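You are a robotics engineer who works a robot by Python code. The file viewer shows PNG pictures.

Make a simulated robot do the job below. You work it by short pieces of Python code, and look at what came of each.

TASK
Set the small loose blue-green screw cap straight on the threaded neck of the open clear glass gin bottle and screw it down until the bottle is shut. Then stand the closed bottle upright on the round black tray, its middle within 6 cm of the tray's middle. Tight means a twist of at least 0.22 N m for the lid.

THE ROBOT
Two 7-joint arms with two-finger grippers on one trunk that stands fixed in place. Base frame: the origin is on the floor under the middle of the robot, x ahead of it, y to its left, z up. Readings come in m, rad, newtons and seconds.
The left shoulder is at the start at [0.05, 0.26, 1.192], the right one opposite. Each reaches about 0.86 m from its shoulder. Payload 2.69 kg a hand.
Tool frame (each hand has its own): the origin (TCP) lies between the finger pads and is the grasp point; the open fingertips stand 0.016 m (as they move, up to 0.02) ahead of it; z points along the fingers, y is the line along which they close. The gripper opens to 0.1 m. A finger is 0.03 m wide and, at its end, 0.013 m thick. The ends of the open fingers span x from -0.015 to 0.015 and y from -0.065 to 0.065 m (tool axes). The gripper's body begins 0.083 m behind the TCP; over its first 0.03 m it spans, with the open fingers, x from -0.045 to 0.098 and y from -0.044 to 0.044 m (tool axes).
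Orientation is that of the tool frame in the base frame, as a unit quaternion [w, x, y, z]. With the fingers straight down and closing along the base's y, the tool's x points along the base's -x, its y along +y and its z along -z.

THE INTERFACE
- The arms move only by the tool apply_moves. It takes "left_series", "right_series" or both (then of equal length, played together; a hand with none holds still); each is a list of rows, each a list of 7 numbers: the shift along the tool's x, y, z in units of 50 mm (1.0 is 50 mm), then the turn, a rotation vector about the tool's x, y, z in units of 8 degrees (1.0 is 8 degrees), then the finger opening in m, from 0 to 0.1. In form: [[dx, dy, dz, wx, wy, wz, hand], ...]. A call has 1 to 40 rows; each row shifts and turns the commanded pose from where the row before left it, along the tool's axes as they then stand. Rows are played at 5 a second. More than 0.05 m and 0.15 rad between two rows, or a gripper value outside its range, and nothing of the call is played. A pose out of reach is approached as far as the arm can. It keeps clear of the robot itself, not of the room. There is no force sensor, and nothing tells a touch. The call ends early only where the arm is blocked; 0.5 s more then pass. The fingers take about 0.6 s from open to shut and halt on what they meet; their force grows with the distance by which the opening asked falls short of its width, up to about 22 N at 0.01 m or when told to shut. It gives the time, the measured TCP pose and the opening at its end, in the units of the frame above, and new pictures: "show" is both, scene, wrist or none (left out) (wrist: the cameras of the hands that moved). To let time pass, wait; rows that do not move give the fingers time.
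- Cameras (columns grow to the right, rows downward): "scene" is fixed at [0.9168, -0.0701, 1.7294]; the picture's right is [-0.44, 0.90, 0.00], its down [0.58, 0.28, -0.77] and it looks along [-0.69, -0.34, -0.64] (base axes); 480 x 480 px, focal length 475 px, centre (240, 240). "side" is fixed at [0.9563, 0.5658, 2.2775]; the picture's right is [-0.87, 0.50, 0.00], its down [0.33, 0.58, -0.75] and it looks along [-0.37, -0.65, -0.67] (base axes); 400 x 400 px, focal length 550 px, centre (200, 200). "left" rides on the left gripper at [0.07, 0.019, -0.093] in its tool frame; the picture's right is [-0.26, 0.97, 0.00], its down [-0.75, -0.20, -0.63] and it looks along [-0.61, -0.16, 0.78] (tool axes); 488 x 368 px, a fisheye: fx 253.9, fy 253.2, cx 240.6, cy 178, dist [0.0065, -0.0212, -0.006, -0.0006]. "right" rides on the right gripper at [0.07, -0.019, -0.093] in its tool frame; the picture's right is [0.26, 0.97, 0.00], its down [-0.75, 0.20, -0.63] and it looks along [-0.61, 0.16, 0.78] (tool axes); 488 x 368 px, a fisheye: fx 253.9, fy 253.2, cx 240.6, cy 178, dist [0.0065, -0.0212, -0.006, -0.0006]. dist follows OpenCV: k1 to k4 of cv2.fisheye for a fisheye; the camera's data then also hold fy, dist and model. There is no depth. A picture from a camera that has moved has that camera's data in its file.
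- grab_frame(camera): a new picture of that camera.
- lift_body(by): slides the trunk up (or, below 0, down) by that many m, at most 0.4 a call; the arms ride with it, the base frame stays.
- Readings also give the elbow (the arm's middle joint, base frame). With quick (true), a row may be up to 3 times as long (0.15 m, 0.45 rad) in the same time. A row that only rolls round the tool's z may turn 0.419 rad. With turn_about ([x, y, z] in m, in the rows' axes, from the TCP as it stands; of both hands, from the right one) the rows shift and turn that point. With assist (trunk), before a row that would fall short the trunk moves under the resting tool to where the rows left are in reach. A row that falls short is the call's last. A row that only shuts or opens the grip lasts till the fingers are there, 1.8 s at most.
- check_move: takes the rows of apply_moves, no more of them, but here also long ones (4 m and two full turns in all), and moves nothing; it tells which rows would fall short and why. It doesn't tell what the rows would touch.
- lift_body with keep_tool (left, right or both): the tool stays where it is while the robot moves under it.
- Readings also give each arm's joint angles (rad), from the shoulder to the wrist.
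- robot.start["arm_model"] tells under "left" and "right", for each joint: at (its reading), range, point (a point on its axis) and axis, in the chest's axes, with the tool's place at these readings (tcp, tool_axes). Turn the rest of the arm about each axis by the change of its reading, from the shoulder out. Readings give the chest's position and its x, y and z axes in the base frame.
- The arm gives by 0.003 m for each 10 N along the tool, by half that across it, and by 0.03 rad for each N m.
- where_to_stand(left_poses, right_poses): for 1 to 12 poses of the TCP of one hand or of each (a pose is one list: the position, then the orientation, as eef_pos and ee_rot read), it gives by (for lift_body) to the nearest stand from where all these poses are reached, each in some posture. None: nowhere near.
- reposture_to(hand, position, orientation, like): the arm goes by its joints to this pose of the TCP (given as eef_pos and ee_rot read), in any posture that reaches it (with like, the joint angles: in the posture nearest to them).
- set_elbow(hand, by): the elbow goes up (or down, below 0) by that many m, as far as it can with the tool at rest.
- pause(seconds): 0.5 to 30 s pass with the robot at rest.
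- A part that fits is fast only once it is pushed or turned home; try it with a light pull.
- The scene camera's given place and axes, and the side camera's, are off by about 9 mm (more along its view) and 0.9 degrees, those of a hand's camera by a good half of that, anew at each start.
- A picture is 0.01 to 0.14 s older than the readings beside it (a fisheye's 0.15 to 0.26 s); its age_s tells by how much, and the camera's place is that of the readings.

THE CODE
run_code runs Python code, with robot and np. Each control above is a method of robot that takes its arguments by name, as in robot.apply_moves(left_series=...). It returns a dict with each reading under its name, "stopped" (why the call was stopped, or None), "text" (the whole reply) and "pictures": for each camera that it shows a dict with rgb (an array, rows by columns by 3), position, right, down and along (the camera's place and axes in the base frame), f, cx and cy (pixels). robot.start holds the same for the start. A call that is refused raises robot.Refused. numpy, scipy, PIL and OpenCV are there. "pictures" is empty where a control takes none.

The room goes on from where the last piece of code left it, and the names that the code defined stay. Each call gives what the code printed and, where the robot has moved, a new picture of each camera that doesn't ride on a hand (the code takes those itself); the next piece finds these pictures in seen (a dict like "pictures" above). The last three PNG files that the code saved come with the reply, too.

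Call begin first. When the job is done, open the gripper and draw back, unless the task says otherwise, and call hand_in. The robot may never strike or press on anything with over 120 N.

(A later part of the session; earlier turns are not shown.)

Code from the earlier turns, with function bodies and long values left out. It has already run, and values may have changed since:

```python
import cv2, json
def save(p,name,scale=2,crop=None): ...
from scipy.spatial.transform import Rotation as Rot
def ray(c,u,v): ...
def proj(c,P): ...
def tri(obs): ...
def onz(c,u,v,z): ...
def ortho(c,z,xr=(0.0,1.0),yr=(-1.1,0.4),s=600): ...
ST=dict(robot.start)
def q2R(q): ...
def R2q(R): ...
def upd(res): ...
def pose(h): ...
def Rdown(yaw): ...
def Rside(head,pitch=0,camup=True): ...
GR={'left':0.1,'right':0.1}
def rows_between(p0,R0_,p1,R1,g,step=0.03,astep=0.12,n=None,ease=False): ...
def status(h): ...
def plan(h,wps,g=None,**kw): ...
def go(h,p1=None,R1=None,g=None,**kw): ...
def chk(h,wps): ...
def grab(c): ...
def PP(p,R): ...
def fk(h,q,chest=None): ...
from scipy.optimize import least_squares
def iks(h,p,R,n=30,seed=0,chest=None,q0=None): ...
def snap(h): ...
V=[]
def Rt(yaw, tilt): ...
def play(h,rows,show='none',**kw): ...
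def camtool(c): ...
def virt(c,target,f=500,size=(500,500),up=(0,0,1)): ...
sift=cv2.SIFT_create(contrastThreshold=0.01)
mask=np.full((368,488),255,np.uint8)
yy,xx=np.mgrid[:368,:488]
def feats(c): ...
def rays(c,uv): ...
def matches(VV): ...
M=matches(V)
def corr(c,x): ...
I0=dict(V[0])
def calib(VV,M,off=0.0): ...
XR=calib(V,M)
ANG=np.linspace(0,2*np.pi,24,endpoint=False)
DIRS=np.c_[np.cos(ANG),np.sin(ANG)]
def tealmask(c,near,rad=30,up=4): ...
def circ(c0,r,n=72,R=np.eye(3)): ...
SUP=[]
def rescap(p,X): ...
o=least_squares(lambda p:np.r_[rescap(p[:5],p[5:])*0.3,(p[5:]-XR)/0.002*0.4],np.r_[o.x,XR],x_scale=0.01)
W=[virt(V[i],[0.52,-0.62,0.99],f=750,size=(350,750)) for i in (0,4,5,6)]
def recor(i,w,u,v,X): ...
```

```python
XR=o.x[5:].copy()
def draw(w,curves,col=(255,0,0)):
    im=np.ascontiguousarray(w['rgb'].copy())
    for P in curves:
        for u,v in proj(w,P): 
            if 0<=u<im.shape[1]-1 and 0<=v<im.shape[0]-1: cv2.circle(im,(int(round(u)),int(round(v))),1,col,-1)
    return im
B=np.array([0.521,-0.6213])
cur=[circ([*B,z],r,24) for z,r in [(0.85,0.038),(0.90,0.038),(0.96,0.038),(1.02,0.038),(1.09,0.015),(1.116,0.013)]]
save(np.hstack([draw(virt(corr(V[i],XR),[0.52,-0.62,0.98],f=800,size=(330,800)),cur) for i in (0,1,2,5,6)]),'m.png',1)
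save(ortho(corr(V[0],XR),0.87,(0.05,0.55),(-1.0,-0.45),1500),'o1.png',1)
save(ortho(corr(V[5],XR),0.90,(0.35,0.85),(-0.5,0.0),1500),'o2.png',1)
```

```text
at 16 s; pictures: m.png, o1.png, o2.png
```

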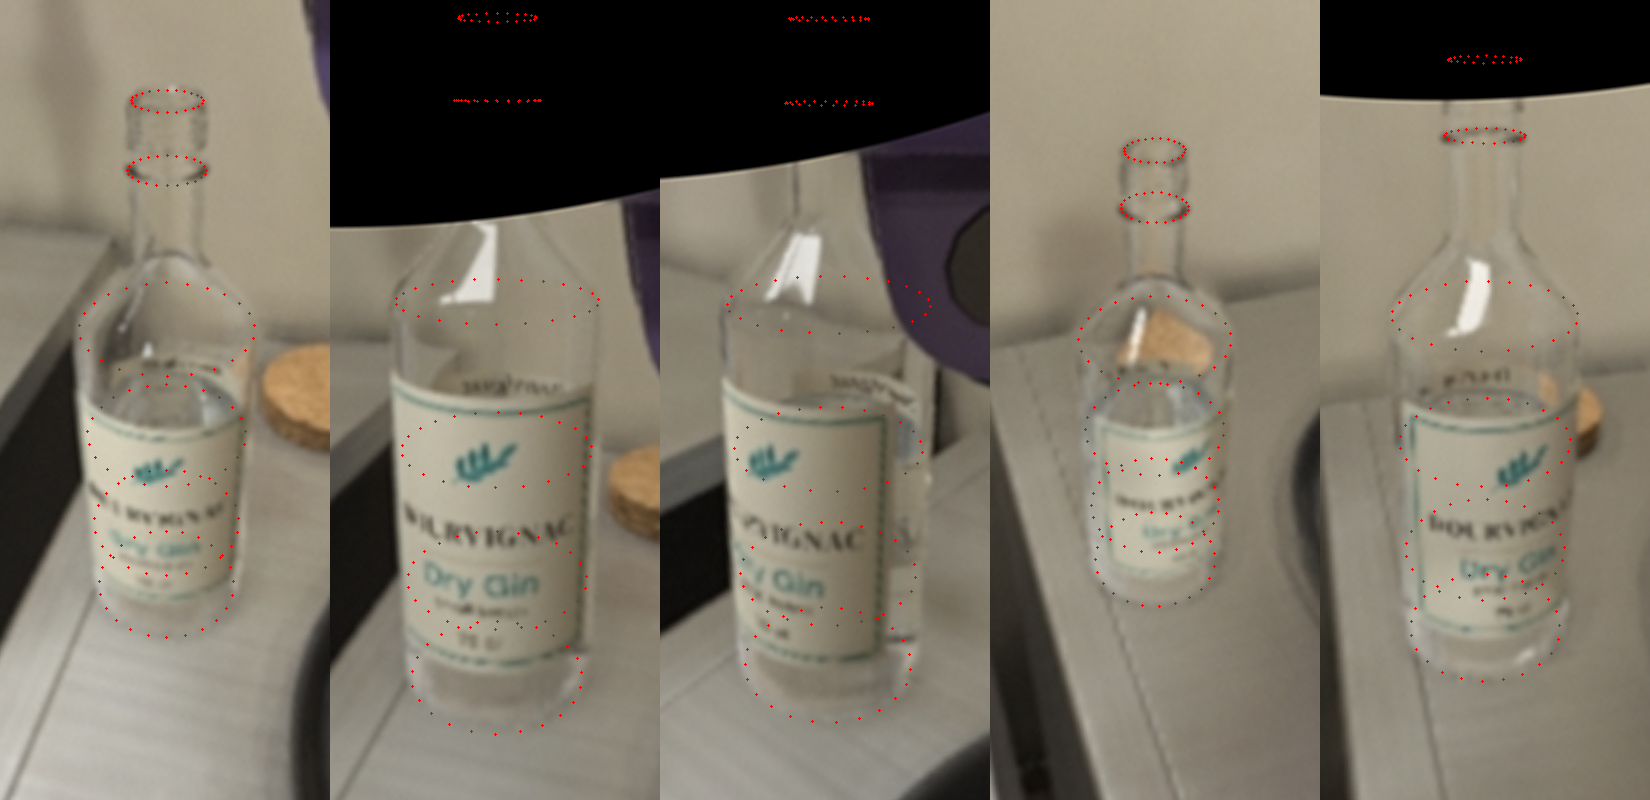

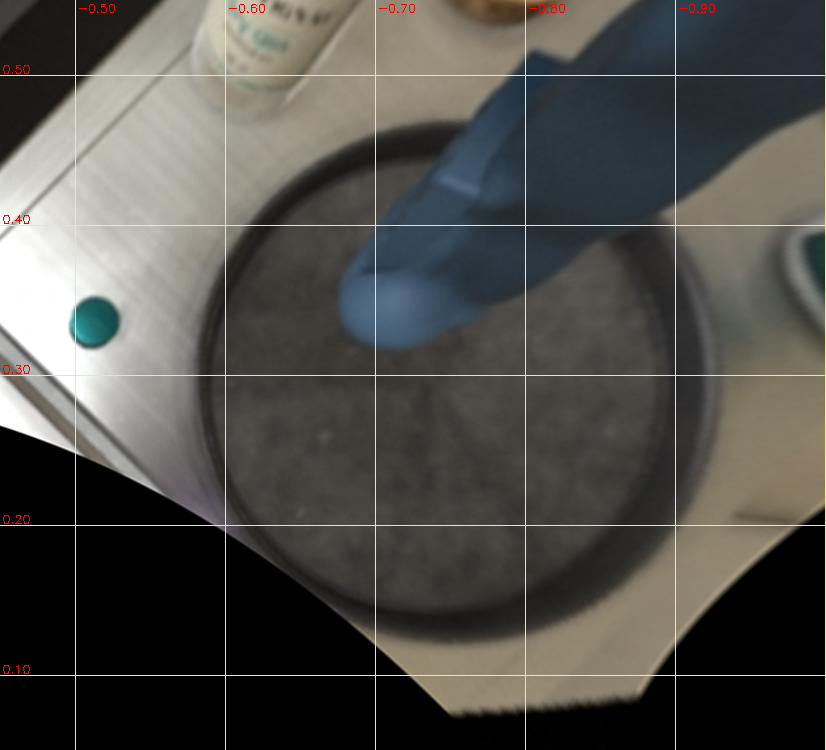

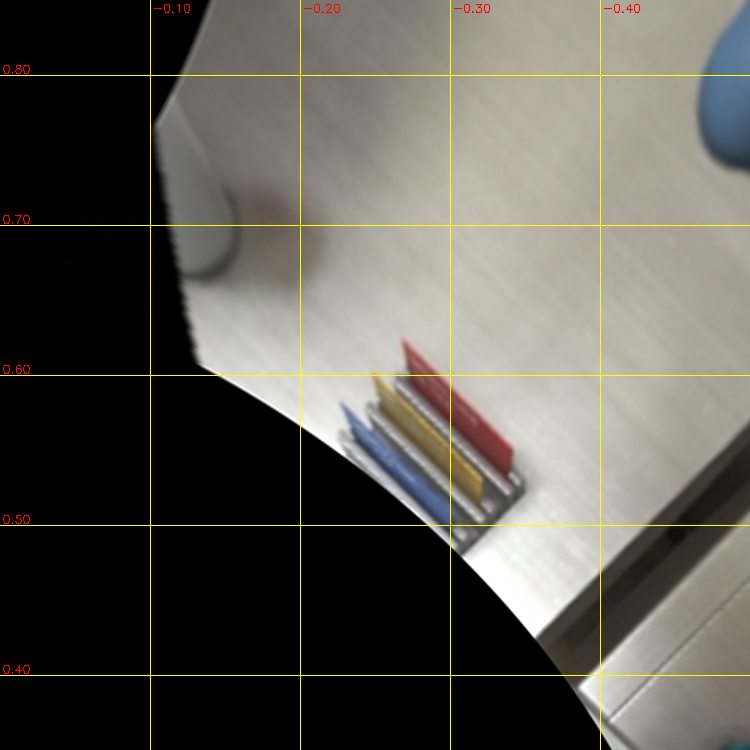

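```python
C=[corr(c,XR) for c in V]
print('wall corner',onz(C[0],215,286,0.9),onz(C[5],290,225,0.9),onz(C[6],306,297,0.9))
print('main corner',tri([(C[0],389.5,58),(C[1],446,87),(C[2],430,194),(C[4],408,30)]))
# triangulate matched features on the low counter / tray
pts=[]
for i,j,a,b in M:
    if np.linalg.norm(C[i]['position']-C[j]['position'])<0.09: continue
    for u,w in zip(a,b):
        p,e=tri([(C[i],*u),(C[j],*w)])
        if max(e)<0.0008 and 0.8<p[2]<0.9 and p[1]<-0.4: pts.append(p)
pts=np.array(pts); d=np.hypot(pts[:,0]-0.297,pts[:,1]+0.75)
print('tray',np.sort(pts[d<0.145][:,2])); print('counter',pts[(d>0.19)])
chk('right',[([0.336,-0.5127,0.95],Rdown(-45)),([0.336,-0.5127,0.873],None),([0.336,-0.5127,1.05],None),([0.40,-0.55,1.16],None),([0.521,-0.621,1.16],None),([0.521,-0.621,1.125],None),(None,Rdown(-135)),(None,Rdown(-225)),(None,Rdown(-315))])
```

```text
wall corner [ 0.834  -0.7523  0.9   ] [ 0.8165 -0.7469  0.9   ] [ 0.8158 -0.7381  0.9   ]
main corner (array([ 0.3735, -0.3008,  0.8999]), [0.0045, 0.0056, 0.0027, 0.0057])
tray [0.8445 0.847  0.848  0.848  0.8483 0.85   0.8503 0.8513 0.8513 0.8515
 0.8522 0.8524 0.8524 0.8524 0.8524 0.8527 0.8529 0.8529 0.8531 0.8532
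 0.8535 0.8537 0.854  0.8542 0.8543 0.8544 0.8546 0.8547 0.8548 0.855
 0.855  0.8552 0.8552 0.8552 0.8553 0.8553 0.8553 0.8555 0.856  0.8563
 0.8566 0.8566 0.8566 0.8567 0.8572 0.8573 0.8574 0.8585]
counter [[ 0.3865 -1.0028  0.8995]
 [ 0.3865 -0.995   0.8718]
 [ 0.4012 -1.003   0.8647]
 [ 0.5687 -0.7981  0.8743]
 [ 0.5831 -0.7961  0.8756]
 [ 0.5992 -0.7838  0.8794]
 [ 0.5992 -0.7838  0.8794]
 [ 0.5768 -0.7593  0.867 ]
 [ 0.6198 -0.7843  0.8755]
 [ 0.2718 -0.535   0.8439]
 [ 0.4927 -0.548   0.8511]
 [ 0.3678 -0.4231  0.8478]
 [ 0.3685 -0.4159  0.8443]
 [ 0.376  -0.416   0.8489]
 [ 0.482  -0.6039  0.8933]
 [ 0.4825 -0.6039  0.8928]
 [ 0.488  -0.6004  0.8937]
 [ 0.3677 -0.4251  0.8457]
 [ 0.3843 -0.9875  0.875 ]
 [ 0.5603 -0.7656  0.8547]
 [ 0.6018 -0.7862  0.8778]
 [ 0.6273 -0.7909  0.8769]
 [ 0.4659 -0.507   0.8483]
 [ 0.4586 -0.4991  0.8459]
 [ 0.4268 -0.4804  0.8477]
 [ 0.4863 -0.5991  0.8952]
 [ 0.4883 -0.6013  0.8923]
 [ 0.3776 -0.4225  0.8425]
 [ 0.3112 -0.5289  0.8355]
 [ 0.365  -0.422   0.8645]
 [ 0.3754 -0.4194  0.8593]
 [ 0.376  -0.4166  0.844 ]]
every row is in reach
at 16 s; pictures: scene, side
```

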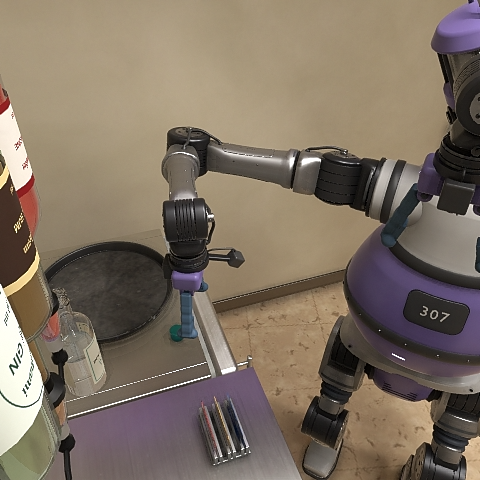

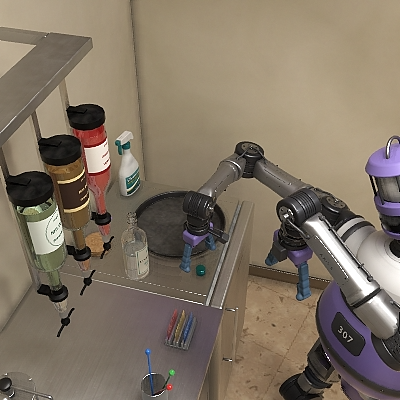

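```python
CAP=np.array([0.336,-0.5127,0.871])
go('right',[CAP[0],CAP[1],0.98],Rdown(-45),g=0.06)
go('right',[CAP[0],CAP[1],0.915],Rdown(-45),g=0.06,step=0.015)
c=snap('right'); V.append(c); cc=corr(c,XR)
TN=np.array([0.07,-0.019,-0.093]); 
RN=Rot.from_rotvec(np.mean([Rot.from_matrix(camtool(v)[1]).as_rotvec() for v in V],0)).as_matrix()
def tool_from_cam(c,h='right'):
    Rc=np.c_[c['right'],c['down'],c['along']]; R=Rc@RN.T; return np.array(c['position'])-R@TN,R
print(tool_from_cam(c)[0].round(4), fk('right',ST['right_joint angles'])[0].round(4), c['tp'])
pts=tealmask(cc,proj(cc,CAP)[0],45); s=(pts@DIRS.T).max(0)
def f1(p):
    uv=proj(cc,np.r_[circ(p[:3],0.0153),circ([p[0],p[1],p[2]-0.02],0.0153)]); return (uv@DIRS.T).max(0)-s
o=least_squares(f1,CAP,x_scale=0.01); print(o.x.round(4),o.fun.std())
w=virt(cc,CAP,f=900,size=(800,600),up=(0.7,-0.7,0))
save(draw(w,[circ(CAP,0.0153,36),circ(CAP-[0,0,0.021],0.0153,36)]),'m.png',1); save(c,'r.png')
```

```text
MSG ["right joints allow a turn about the tool's z of: [5.061, -0.873]"]
right t=17.5 p [ 0.3371 -0.514   0.982 ] x [-0.708  0.706  0.001] z [-0.003 -0.001 -1.   ] gap 0.0598 q [1.738, 1.709, -1.735, 2.007, -1.588, 1.583, -2.056] elb [0.0274, -0.5894, 1.1835] chest [-0.0009, 0.0001, 1.1911] stopped None
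MSG ["right joints allow a turn about the tool's z of: [5.061, -0.873]"]
right t=18.9 p [ 0.3361 -0.5144  0.915 ] x [-0.708  0.706  0.003] z [-0.001  0.003 -1.   ] gap 0.0598 q [1.614, 1.684, -1.834, 1.981, -1.663, 1.372, -2.049] elb [0.0323, -0.5923, 1.184] chest [-0.0007, -0.0001, 1.1911] stopped None
[ 0.3373 -0.5141  0.9143] [ 0.335  -0.5141  0.9147] [ 0.3357 -0.5144  0.9154]
[ 0.3354 -0.5113  0.8739] 0.4205782807817752
at 19 s; pictures: scene, side, m.png, r.png
```

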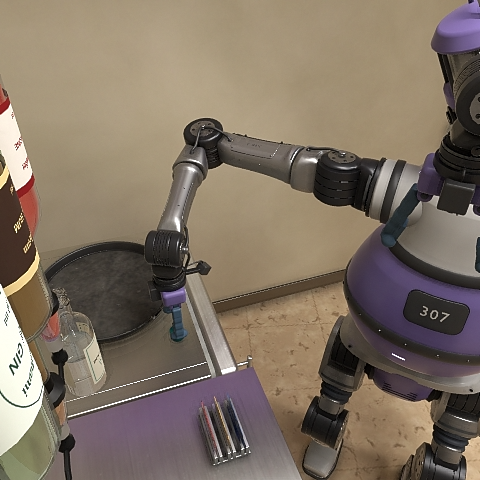

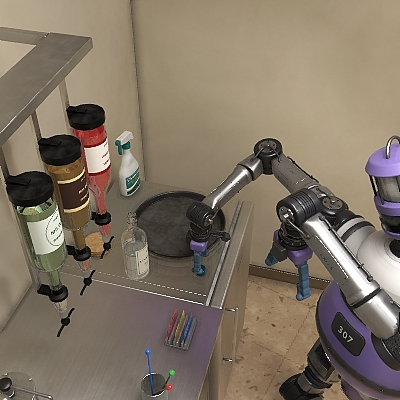

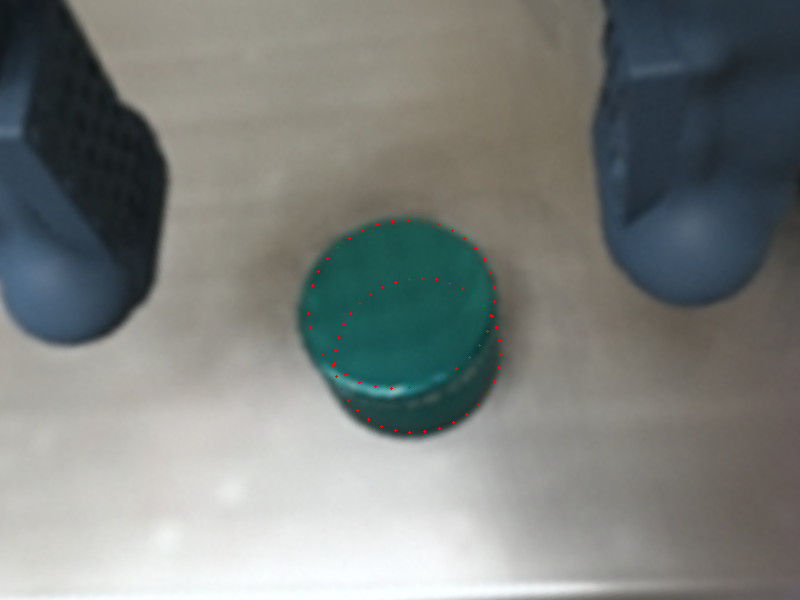

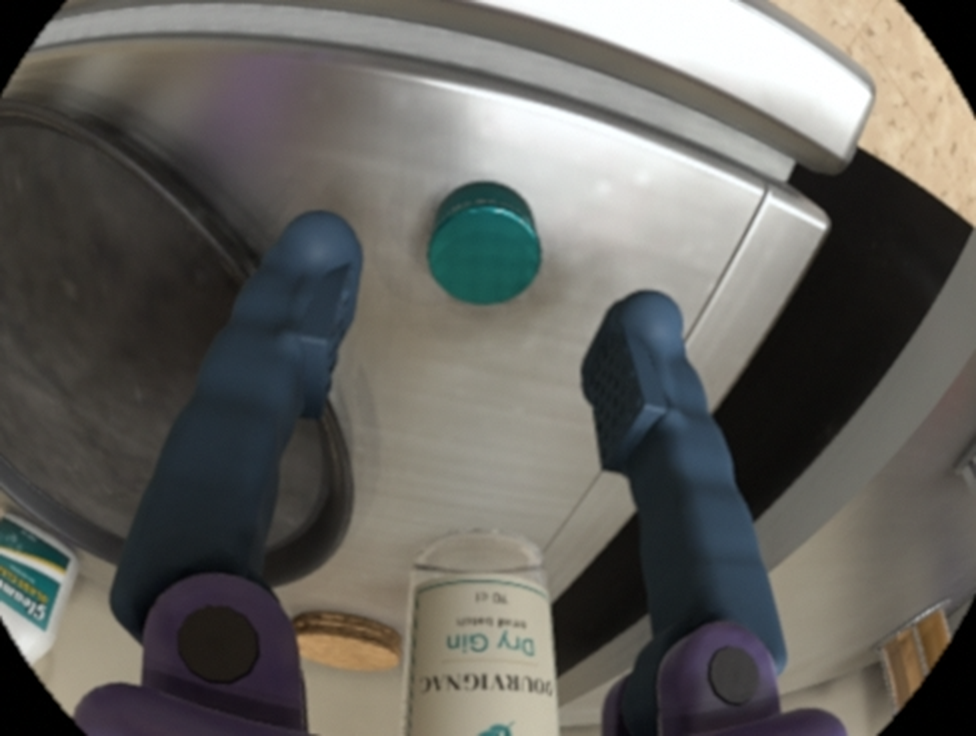

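```python
def play(h,rows,show='none',**kw):
    for i in range(0,len(rows),40):
        res=upd(robot.apply_moves(**{h+'_series':rows[i:i+40]},show=show,**kw))
        extra=[ln for ln in res['text'].split('\n') if not ln.startswith(('time','left_','right_','trunk travel','chest')) and 'joints allow' not in ln]
        if extra: print('MSG',extra)
        if res['stopped'] or 'short' in res['text']: print('STOP',res['stopped']); break
    GR[h]=rows[-1][6]
    return res
def roll(h,deg,g=None,per=15,dz=0.0):
    n=int(np.ceil(abs(deg)/per)); g=GR[h] if g is None else g
    return [[0,0,dz/n/0.05,0,0,deg/n/8,g]]*n
def grip(h,g,n=2): 
    r=play(h,[[0,0,0,0,0,0,g]]*n); status(h); return r
go('right',[0.3358,-0.5122,0.90],Rdown(-45),g=0.048,step=0.01)
play('right',roll('right',90)); status('right')
c=snap('right'); V.append(c); save(c,'r.png')
```

```text
right t=20.1 p [ 0.3361 -0.5112  0.8979] x [-0.708  0.706  0.003] z [-0.001  0.003 -1.   ] gap 0.0481 q [1.583, 1.67, -1.859, 1.977, -1.681, 1.319, -2.035] elb [0.0363, -0.5892, 1.187] chest [-0.0007, 0.0, 1.1911] stopped None
right t=21.7 p [ 0.3343 -0.5126  0.899 ] x [ 0.709  0.705 -0.002] z [ 0.002 -0.004 -1.   ] gap 0.0481 q [1.506, 1.677, -1.775, 1.986, -1.681, 1.321, -0.459] elb [0.0338, -0.5893, 1.1831] chest [-0.0006, -0.0008, 1.1873] stopped None
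at 22 s; pictures: scene, side, r.png
```

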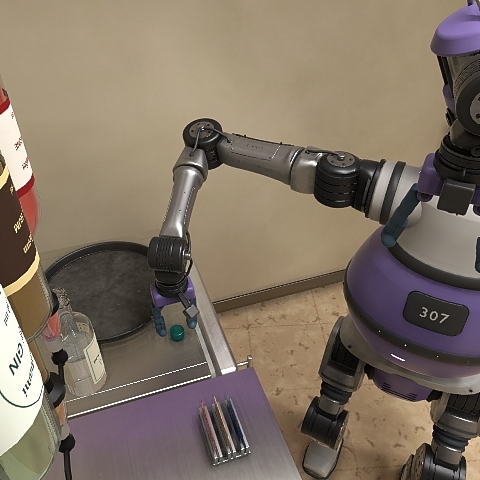

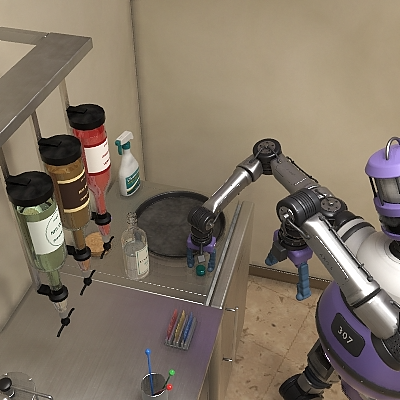

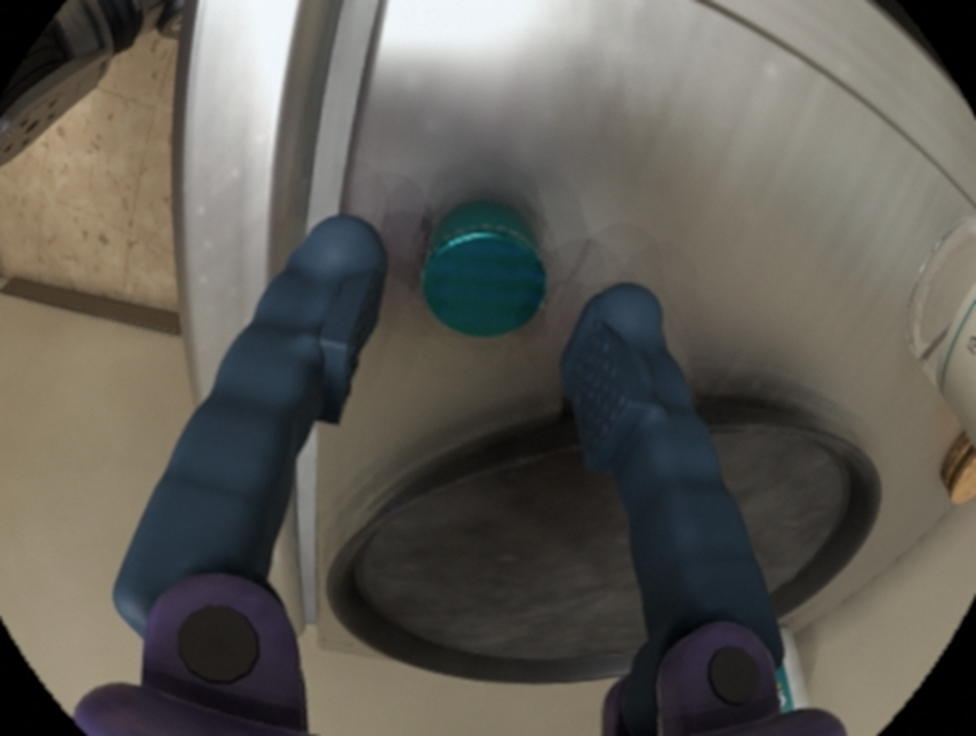

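```python
play('right',[[0,0,0.0065/0.05,0,0,0,0.048]]*4); status('right')
grip('right',0.038,1); grip('right',0.026,2)
a=snap('right')
grip('right',0.046,1)
play('right',roll('right',-90)); status('right')
b=snap('right')
grip('right',0.036,1); grip('right',0.0,2)
c=snap('right')
save(np.hstack([x['rgb'][60:260,140:340] for x in (a,b,c)]),'m.png',2.5)
```

```text
right t=23.4 p [ 0.3355 -0.5122  0.8743] x [ 0.708  0.706 -0.002] z [ 0.002 -0.006 -1.   ] gap 0.0481 q [1.459, 1.648, -1.812, 1.96, -1.705, 1.244, -0.452] elb [0.0428, -0.5938, 1.1821] chest [-0.0007, -0.0008, 1.1873] stopped None
right t=23.9 p [ 0.3355 -0.5122  0.8742] x [ 0.708  0.706 -0.002] z [ 0.002 -0.006 -1.   ] gap 0.0378 q [1.459, 1.648, -1.812, 1.96, -1.705, 1.243, -0.452] elb [0.0428, -0.5938, 1.1821] chest [-0.0007, -0.0008, 1.1873] stopped None
right t=25.0 p [ 0.3355 -0.5122  0.8742] x [ 0.708  0.706 -0.002] z [ 0.002 -0.006 -1.   ] gap 0.0341 q [1.459, 1.648, -1.812, 1.96, -1.705, 1.243, -0.452] elb [0.0428, -0.5938, 1.1821] chest [-0.0007, -0.0008, 1.1873] stopped None
right t=26.3 p [ 0.3355 -0.5122  0.8742] x [ 0.708  0.706 -0.002] z [ 0.002 -0.006 -1.   ] gap 0.0455 q [1.459, 1.648, -1.812, 1.96, -1.705, 1.243, -0.452] elb [0.0428, -0.5938, 1.1821] chest [-0.0007, -0.0008, 1.1873] stopped None
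right t=28.1 p [ 0.3359 -0.5121  0.8721] x [-0.708  0.706  0.   ] z [ 0.  0. -1.] gap 0.0455 q [1.354, 1.646, -1.714, 1.958, -1.698, 1.232, -2.025] elb [0.0465, -0.59, 1.1837] chest [-0.0007, -0.0008, 1.1873] stopped None
right t=29.1 p [ 0.3358 -0.5122  0.8717] x [-0.707  0.707 -0.002] z [ 0.002 -0.001 -1.   ] gap 0.0355 q [1.353, 1.646, -1.714, 1.958, -1.698, 1.23, -2.023] elb [0.0465, -0.59, 1.1837] chest [-0.0007, -0.0008, 1.1873] stopped None
right t=29.9 p [ 0.3358 -0.5122  0.8717] x [-0.707  0.707 -0.002] z [ 0.002 -0.001 -1.   ] gap 0.0336 q [1.353, 1.646, -1.714, 1.958, -1.698, 1.23, -2.023] elb [0.0465, -0.59, 1.1837] chest [-0.0007, -0.0008, 1.1873] stopped None
at 30 s; pictures: scene, side, m.png
```

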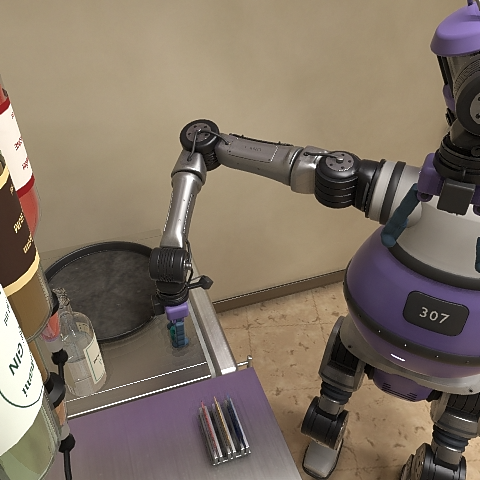

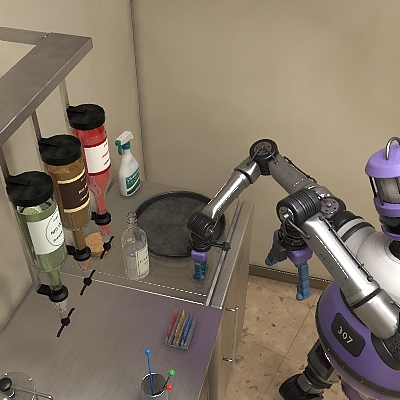

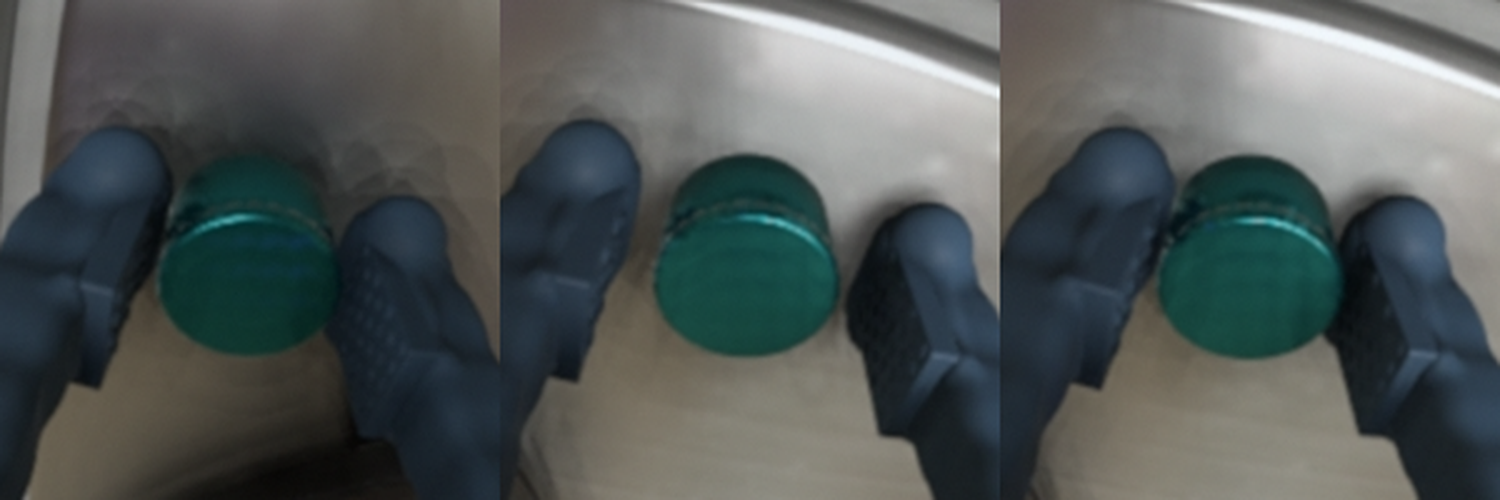

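```python
CG=c
go('right',[0.3358,-0.5122,0.92],Rdown(-45),step=0.012)
go('right',[0.36,-0.52,1.185],Rdown(-45),step=0.035)
c1=snap('right')
go('right',[0.47,-0.59,1.185],Rdown(-45),step=0.025)
c2=snap('right')
save(np.hstack([c1['rgb'],c2['rgb']]),'m.png',1.7)
```

```text
right t=31.9 p [ 0.3367 -0.5126  0.9204] x [-0.707  0.707 -0.002] z [ 0.002 -0.001 -1.   ] gap 0.0336 q [1.421, 1.689, -1.614, 1.997, -1.637, 1.388, -2.042] elb [0.0304, -0.588, 1.1866] chest [0.0005, 0.0002, 1.1832] stopped None
right t=36.1 p [ 0.3596 -0.5202  1.1873] x [-0.707  0.707 -0.002] z [ 0.002 -0.001 -1.   ] gap 0.0336 q [0.166, 2.142, -0.045, 1.735, -0.995, 1.609, -2.243] elb [0.0427, -0.5391, 1.3704] chest [0.0013, -0.0008, 1.1903] stopped None
right t=38.3 p [ 0.468  -0.5901  1.1834] x [-0.707  0.707 -0.002] z [ 0.002 -0.001 -1.   ] gap 0.0336 q [-0.438, 2.246, 0.239, 1.148, -0.908, 1.578, -2.543] elb [0.1572, -0.5178, 1.3744] chest [0.0011, -0.0007, 1.1903] stopped None
at 39 s; pictures: scene, side, m.png
```

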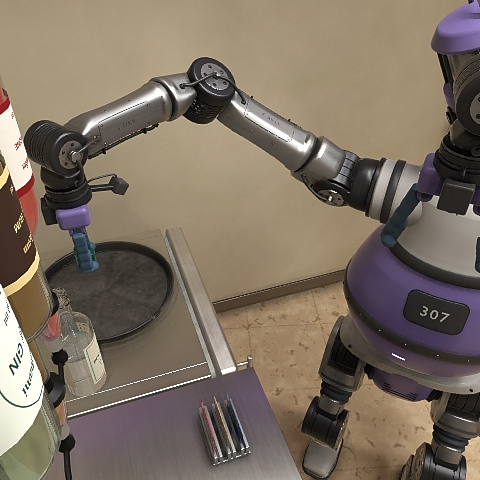

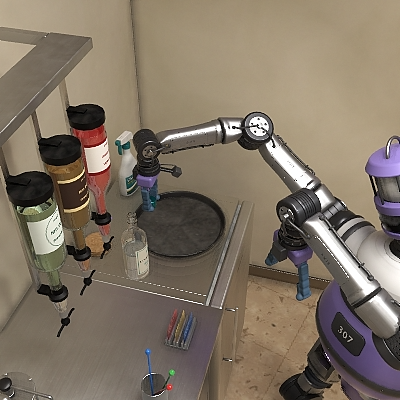

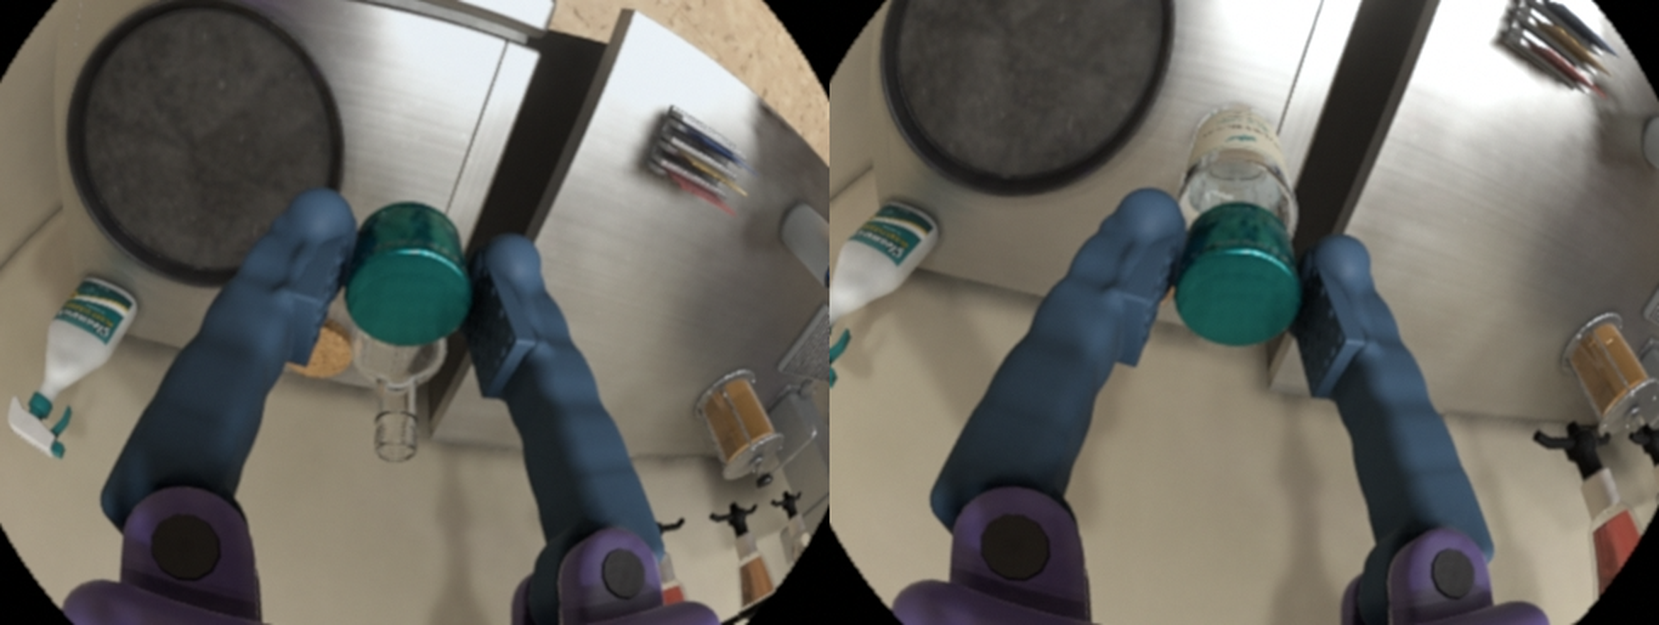

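```python
V+= [c1]
go('right',[0.521,-0.6213,1.168],Rdown(-45),step=0.015)
h1=snap('right')
play('right',roll('right',90)); status('right')
h2=snap('right')
def mouthview(c,Bm,z=1.116):
    cc=corr(c,XR); w=virt(cc,[*Bm,z+0.015],f=1100,size=(600,700))
    return draw(w,[circ([*Bm,z],0.013,24),circ([*Bm,z-0.026],0.015,24)]),w
save(np.hstack([mouthview(h,B)[0] for h in (h1,h2)]),'m.png',1)
save(np.hstack([mouthview(h,B)[1]['rgb'] for h in (h1,h2)]),'m2.png',1)
```

```text
right t=40.3 p [ 0.5245 -0.6227  1.1691] x [-0.708  0.706  0.002] z [-0.002  0.001 -1.   ] gap 0.0336 q [-0.799, 2.356, 0.356, 0.709, -0.794, 1.623, -2.744] elb [0.2351, -0.487, 1.3435] chest [0.0011, -0.0006, 1.1903] stopped None
right t=42.4 p [ 0.5232 -0.6204  1.1679] x [0.704 0.711 0.002] z [-0.002  0.004 -1.   ] gap 0.0336 q [-0.77, 2.421, 0.152, 0.719, -0.609, 1.574, -1.225] elb [0.2383, -0.4744, 1.3556] chest [0.0011, -0.0006, 1.1903] stopped None
at 43 s; pictures: scene, side, m.png, m2.png
```

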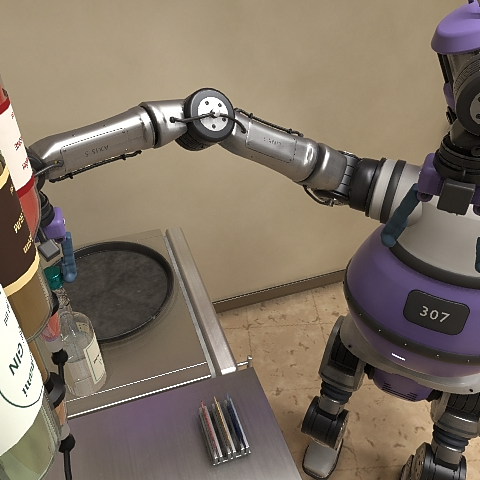

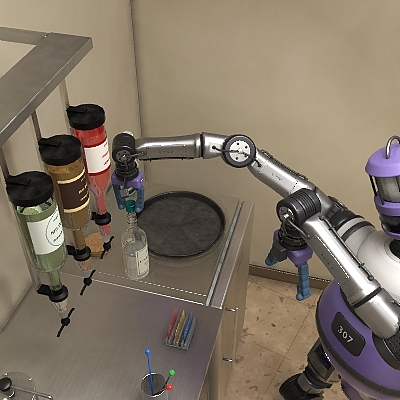

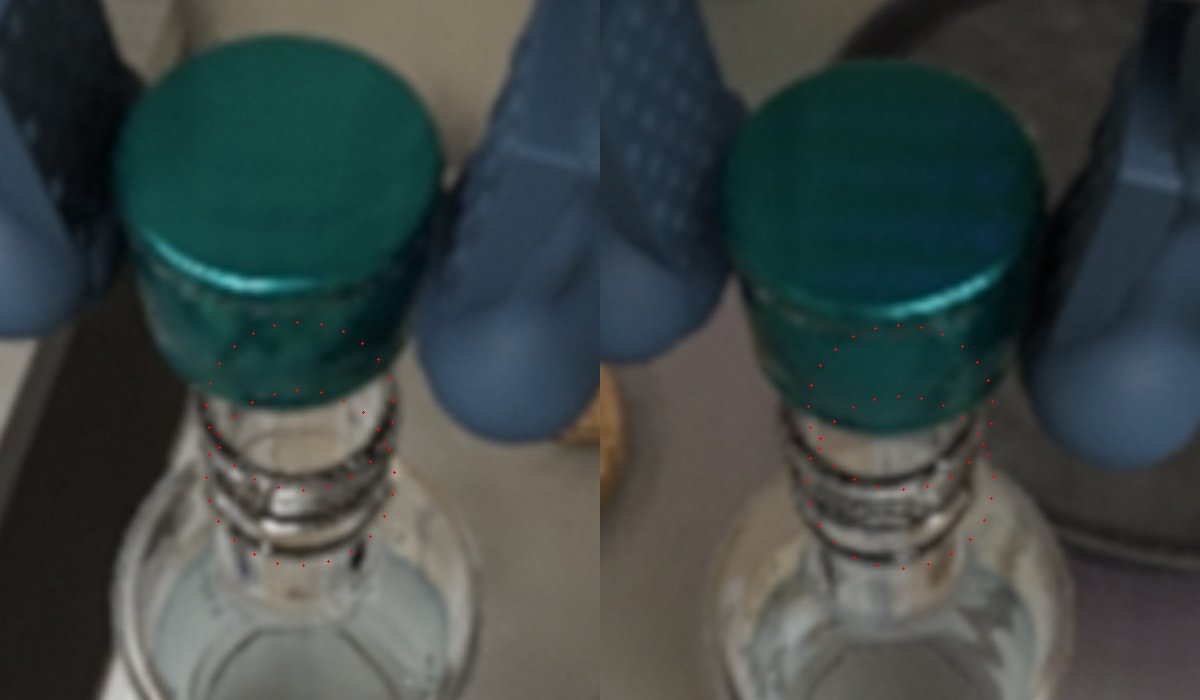

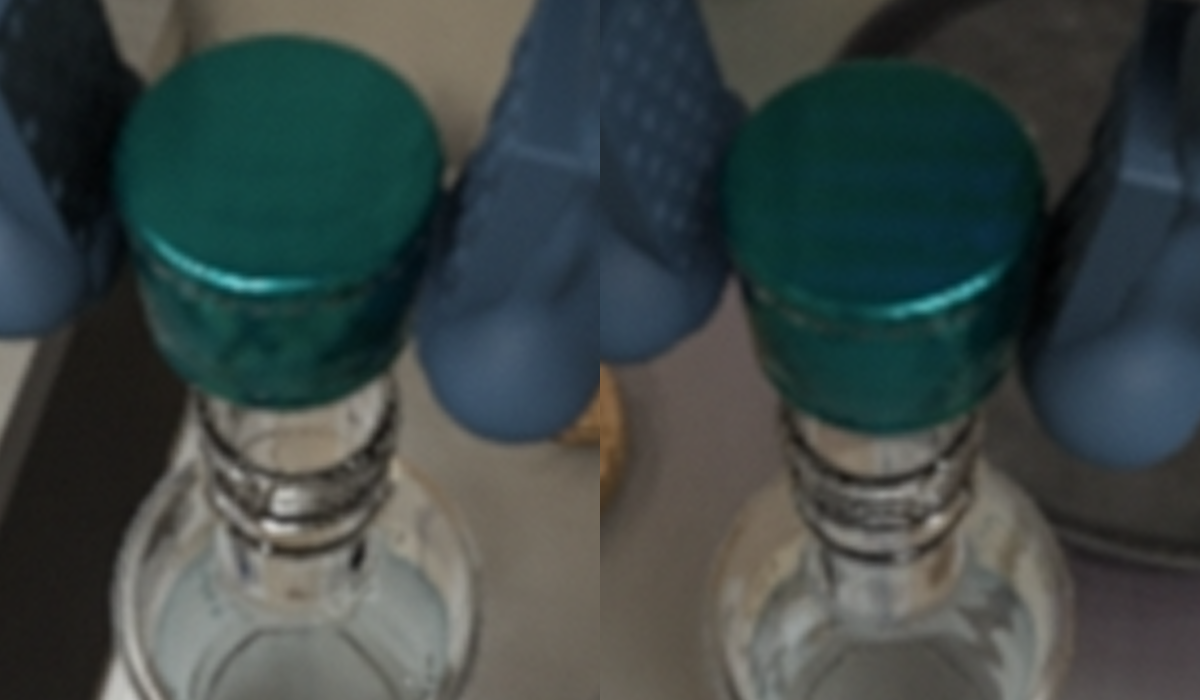

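```python
def lateral(w,uvcap,uvneck,dist=None):
    o,dc=ray(w,*uvcap); _,dn=ray(w,*uvneck)
    ac=np.arctan2(dc[1],dc[0]); an=np.arctan2(dn[1],dn[0])
    D=np.linalg.norm(np.array(B)-o[:2]) if dist is None else dist
    return np.array([-np.sin(an),np.cos(an)]), D*(an-ac), D
w1=mouthview(h1,B)[1]; w2=mouthview(h2,B)[1]
n1,e1,D1=lateral(w1,(279.5,163),(296,410)); n2,e2,D2=lateral(w2,(284,187),(281,410))
print(n1,e1,D1,n2,e2,D2); dxy=np.linalg.solve(np.array([n1,n2]),[e1,e2]); print('shift',dxy)
for h in (h1,h2): print(tool_from_cam(h)[0].round(4),h['tp'])
# cap in tool frame
def capfit(c,r=None,H=None):
    cc=corr(c,XR); tp,tR=tool_from_cam(c)
    pts=tealmask(cc,proj(cc,tp+tR@[0,0,0.005])[0],52); s=(pts@DIRS.T).max(0)
    def f(p):
        P=np.r_[circ(p[:3],r or p[3]),circ([p[0],p[1],p[2]+(H or p[4])],r or p[3])]
        return np.r_[(proj(cc,tp+P@tR.T)@DIRS.T).max(0)-s,p[3:]*1e-3]
    o=least_squares(f,[0,0,0,0.016,0.02],x_scale=0.01,loss='soft_l1',f_scale=0.5); return o.x.round(4),o.fun.std().round(2)
for r in (0.016,0.0168):
    for x in (b,CG,c1,h1,h2): print(r,capfit(x,r))
```

```text
[0.5184011  0.85513759] -0.0014275665019020806 0.06760842786896475 [ 0.87121205 -0.49090687] 0.0010574952474042617 0.07127761277077262
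shift [ 0.0002036  -0.00179283]
[ 0.5247 -0.6213  1.1675] [ 0.5248 -0.6228  1.1689]
[ 0.5227 -0.6218  1.1677] [ 0.5232 -0.6203  1.1679]
0.016 (array([ 0.0003, -0.0005,  0.0014, -0.    ,  0.0205]), np.float64(0.55))
0.016 (array([ 0.0053, -0.0006, -0.0039, -0.    ,  0.0158]), np.float64(1.03))
0.016 (array([ 0.0049, -0.0005, -0.0036, -0.    ,  0.0193]), np.float64(0.83))
0.016 (array([ 0.0057, -0.0008, -0.0043, -0.    ,  0.0183]), np.float64(0.79))
0.016 (array([ 0.0043, -0.0005, -0.0032,  0.0043,  0.0203]), np.float64(0.82))
0.0168 (array([-0.0031,  0.0004,  0.0058, -0.    ,  0.0215]), np.float64(0.55))
0.0168 (array([ 0.0021,  0.0002,  0.0002, -0.    ,  0.0166]), np.float64(1.03))
0.0168 (array([ 0.0017,  0.0003,  0.0005, -0.    ,  0.0203]), np.float64(0.83))
0.0168 (array([ 0.0026,  0.    , -0.0002, -0.    ,  0.0193]), np.float64(0.79))
0.0168 (array([0.0011, 0.0003, 0.001 , 0.0056, 0.0213]), np.float64(0.82))
at 43 s; pictures: none, as the robot has not moved
```

```python
def shift(h,d,n=2,g=None):
    p,R=pose(h); v=R.T@np.array(d,float)/n/0.05
    return [[*map(float,v),0,0,0,GR[h] if g is None else g]]*n
play('right',shift('right',[0.0005,-0.0015,-0.020],4)); status('right')
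h3=snap('right')
play('right',roll('right',-90)); status('right')
h4=snap('right')
B2=np.array([0.5235,-0.6228])
def mouthview(c,Bm,z=1.117):
    cc=corr(c,XR); w=virt(cc,[*Bm,z+0.01],f=1200,size=(600,700))
    return draw(w,[circ([*Bm,z],0.013,24),circ([*Bm,z-0.026],0.015,24)]),w
w3=mouthview(h3,B2)[1];w4=mouthview(h4,B2)[1]
save(np.hstack([w3['rgb'],w4['rgb']]),'m.png',1)
for h in (h3,h4): print(tool_from_cam(h)[0].round(4),h['tp'])
```

```text
right t=44.1 p [ 0.5231 -0.6225  1.148 ] x [ 0.704  0.711 -0.   ] z [-0.003  0.003 -1.   ] gap 0.0336 q [-0.777, 2.402, 0.147, 0.761, -0.616, 1.527, -1.216] elb [0.2345, -0.4764, 1.3515] chest [0.0012, -0.0006, 1.1903] stopped None
right t=46.3 p [ 0.5216 -0.6217  1.1471] x [-0.707  0.707  0.001] z [-0.003 -0.001 -1.   ] gap 0.0336 q [-0.799, 2.328, 0.351, 0.77, -0.808, 1.571, -2.721] elb [0.2296, -0.4929, 1.3391] chest [0.0012, -0.0006, 1.1903] stopped None
[ 0.5231 -0.6228  1.1481] [ 0.5231 -0.6225  1.1481]
[ 0.5234 -0.6232  1.1462] [ 0.5216 -0.6217  1.1471]
at 47 s; pictures: scene, side, m.png
```

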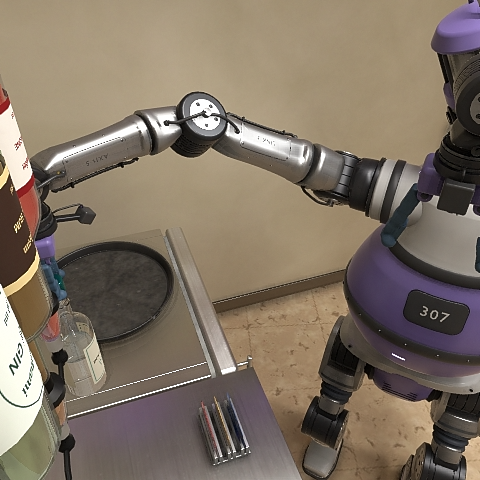

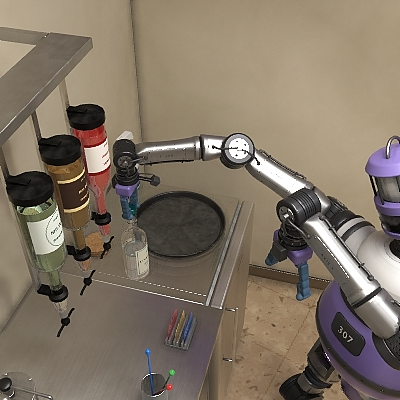

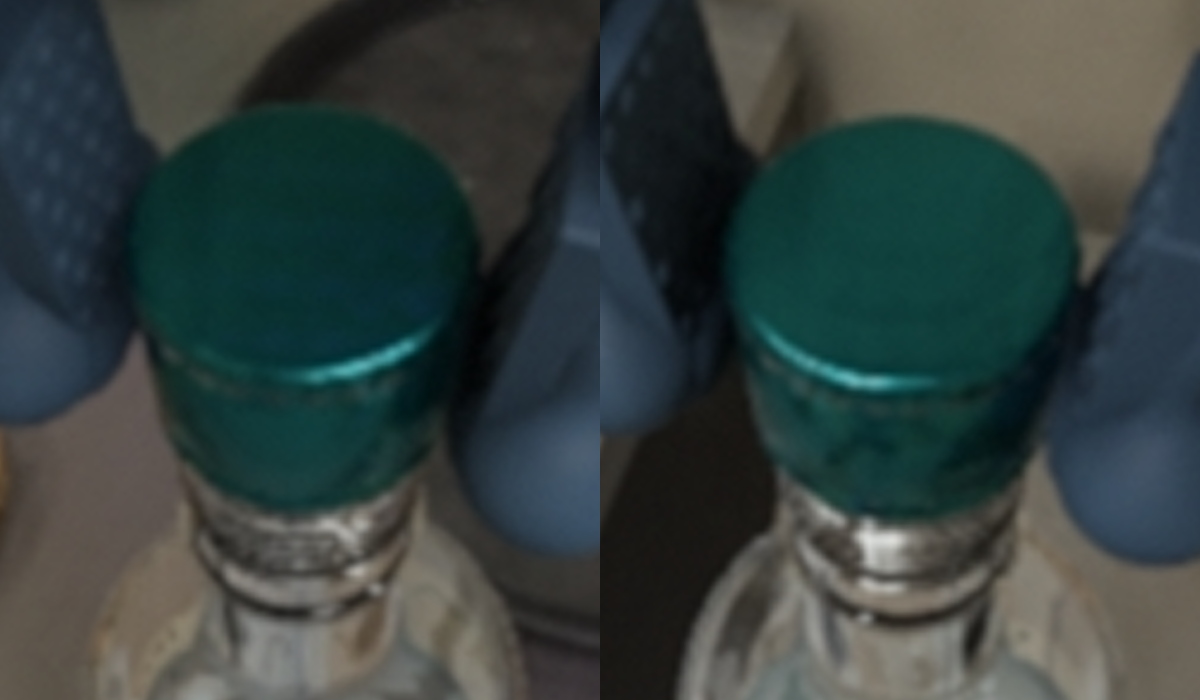

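```python
play('right',roll('right',-10)); 
def capsup(c):
    pts=tealmask(c,(240,158),52); return np.array([pts[:,1].min(),pts[:,1].max(),pts[:,0].min(),pts[:,0].max()]).round(1)
H=[]
for dz in (0.008,0.006,0.004,0.003):
    play('right',shift('right',[0,0,-dz],3)); h=snap('right'); H.append(h)
    print(h['tp'],tool_from_cam(h)[0].round(4),fk('right',ST['right_joint angles'])[0].round(4),ST['right_finger_gap'],capsup(h))
save(np.hstack([h['rgb'][20:240,170:320] for h in H]),'m.png',2.8)
```

```text
[ 0.5228 -0.6223  1.1399] [ 0.5247 -0.6225  1.1395] [ 0.5242 -0.6226  1.1393] 0.0336 [119.1 203.4 202.1 279.9]
[ 0.5237 -0.6221  1.1336] [ 0.5263 -0.6214  1.1325] [ 0.5254 -0.6234  1.1334] 0.0336 [120.1 203.9 202.1 279.9]
[ 0.5232 -0.623   1.129 ] [ 0.5246 -0.6236  1.1287] [ 0.5247 -0.6229  1.1284] 0.0336 [118.9 203.9 203.1 279.6]
[ 0.5232 -0.6235  1.1271] [ 0.5242 -0.6228  1.1259] [ 0.5249 -0.6231  1.126 ] 0.0336 [119.6 203.9 203.4 279.9]
at 53 s; pictures: scene, side, m.png
```

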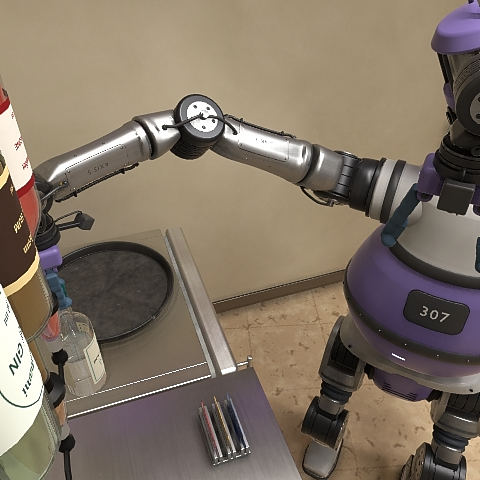

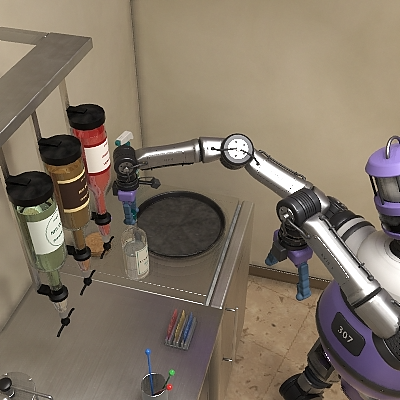

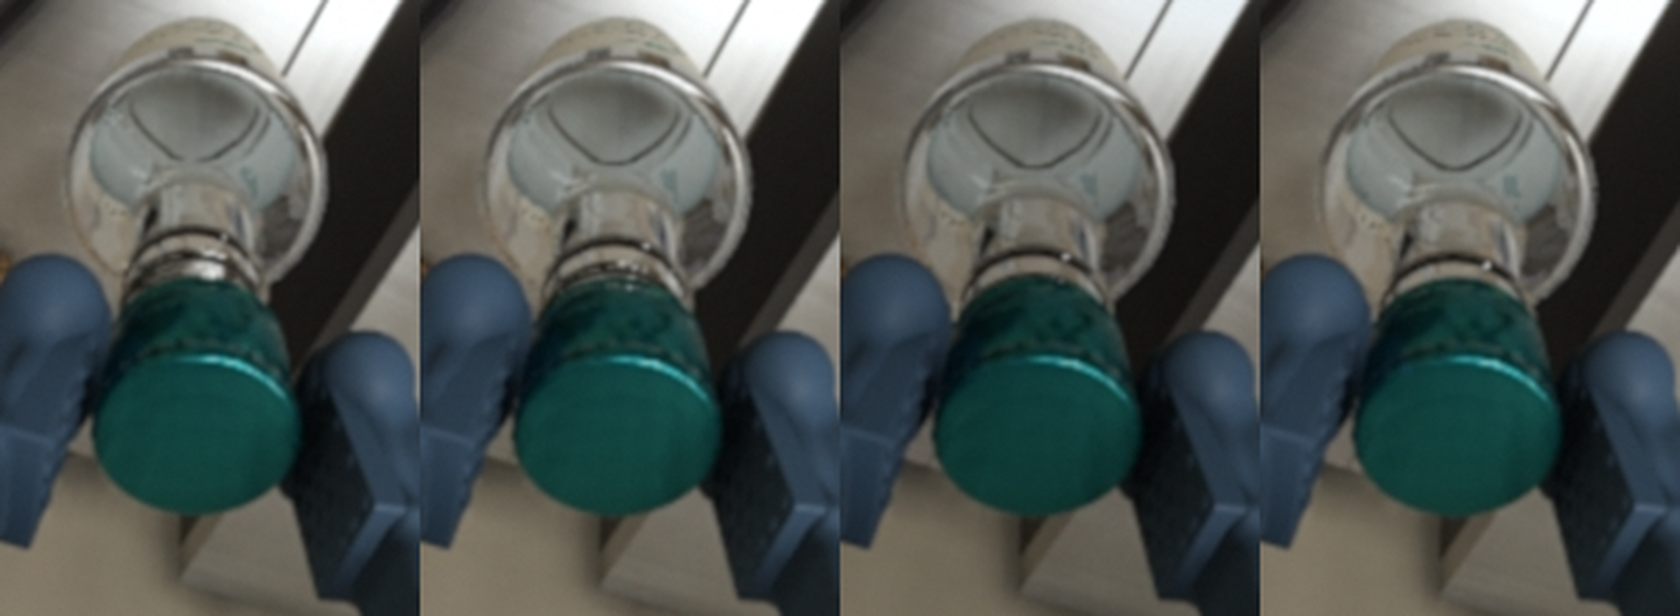

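```python
def ringrow(c):
    g=c['rgb'].astype(float).sum(2)[100:124,233:246].mean(1); return g
def stepdown(dz):
    play('right',shift('right',[0,0,-dz],2)); h=snap('right'); H.append(h)
    g=ringrow(h); k=int(np.argmin(g[:17])); sub=k+0.5*(g[k-1]-g[k+1])/(g[k-1]-2*g[k]+g[k+1])
    print(h['tp'],tool_from_cam(h)[0].round(4),fk('right',ST['right_joint angles'])[0].round(4),ST['right_finger_gap'],capsup(h),'ring',round(100+sub,2))
for h in H:
    g=ringrow(h); k=int(np.argmin(g[:17])); print(100+k+0.5*(g[k-1]-g[k+1])/(g[k-1]-2*g[k]+g[k+1]))
for i in range(3): stepdown(0.002)
save(np.hstack([h['rgb'][20:240,170:320] for h in H[-4:]]),'m.png',2.8)
```

```text
102.09985041136873
106.00665778961385
109.69520547945206
111.70716510903426
[ 0.5224 -0.623   1.1241] [ 0.5232 -0.6229  1.1241] [ 0.5237 -0.6235  1.1239] 0.0336 [119.6 203.9 202.4 279.9] ring 113.74
[ 0.5224 -0.6223  1.1208] [ 0.5226 -0.6234  1.1207] [ 0.5235 -0.6235  1.1218] 0.0336 [118.4 203.6 202.6 279.6] ring 116.71
[ 0.5224 -0.6223  1.1208] [ 0.5227 -0.6233  1.1207] [ 0.5236 -0.6234  1.1215] 0.0336 [118.1 203.9 201.6 279.6] ring 116.73
at 57 s; pictures: scene, side, m.png
```

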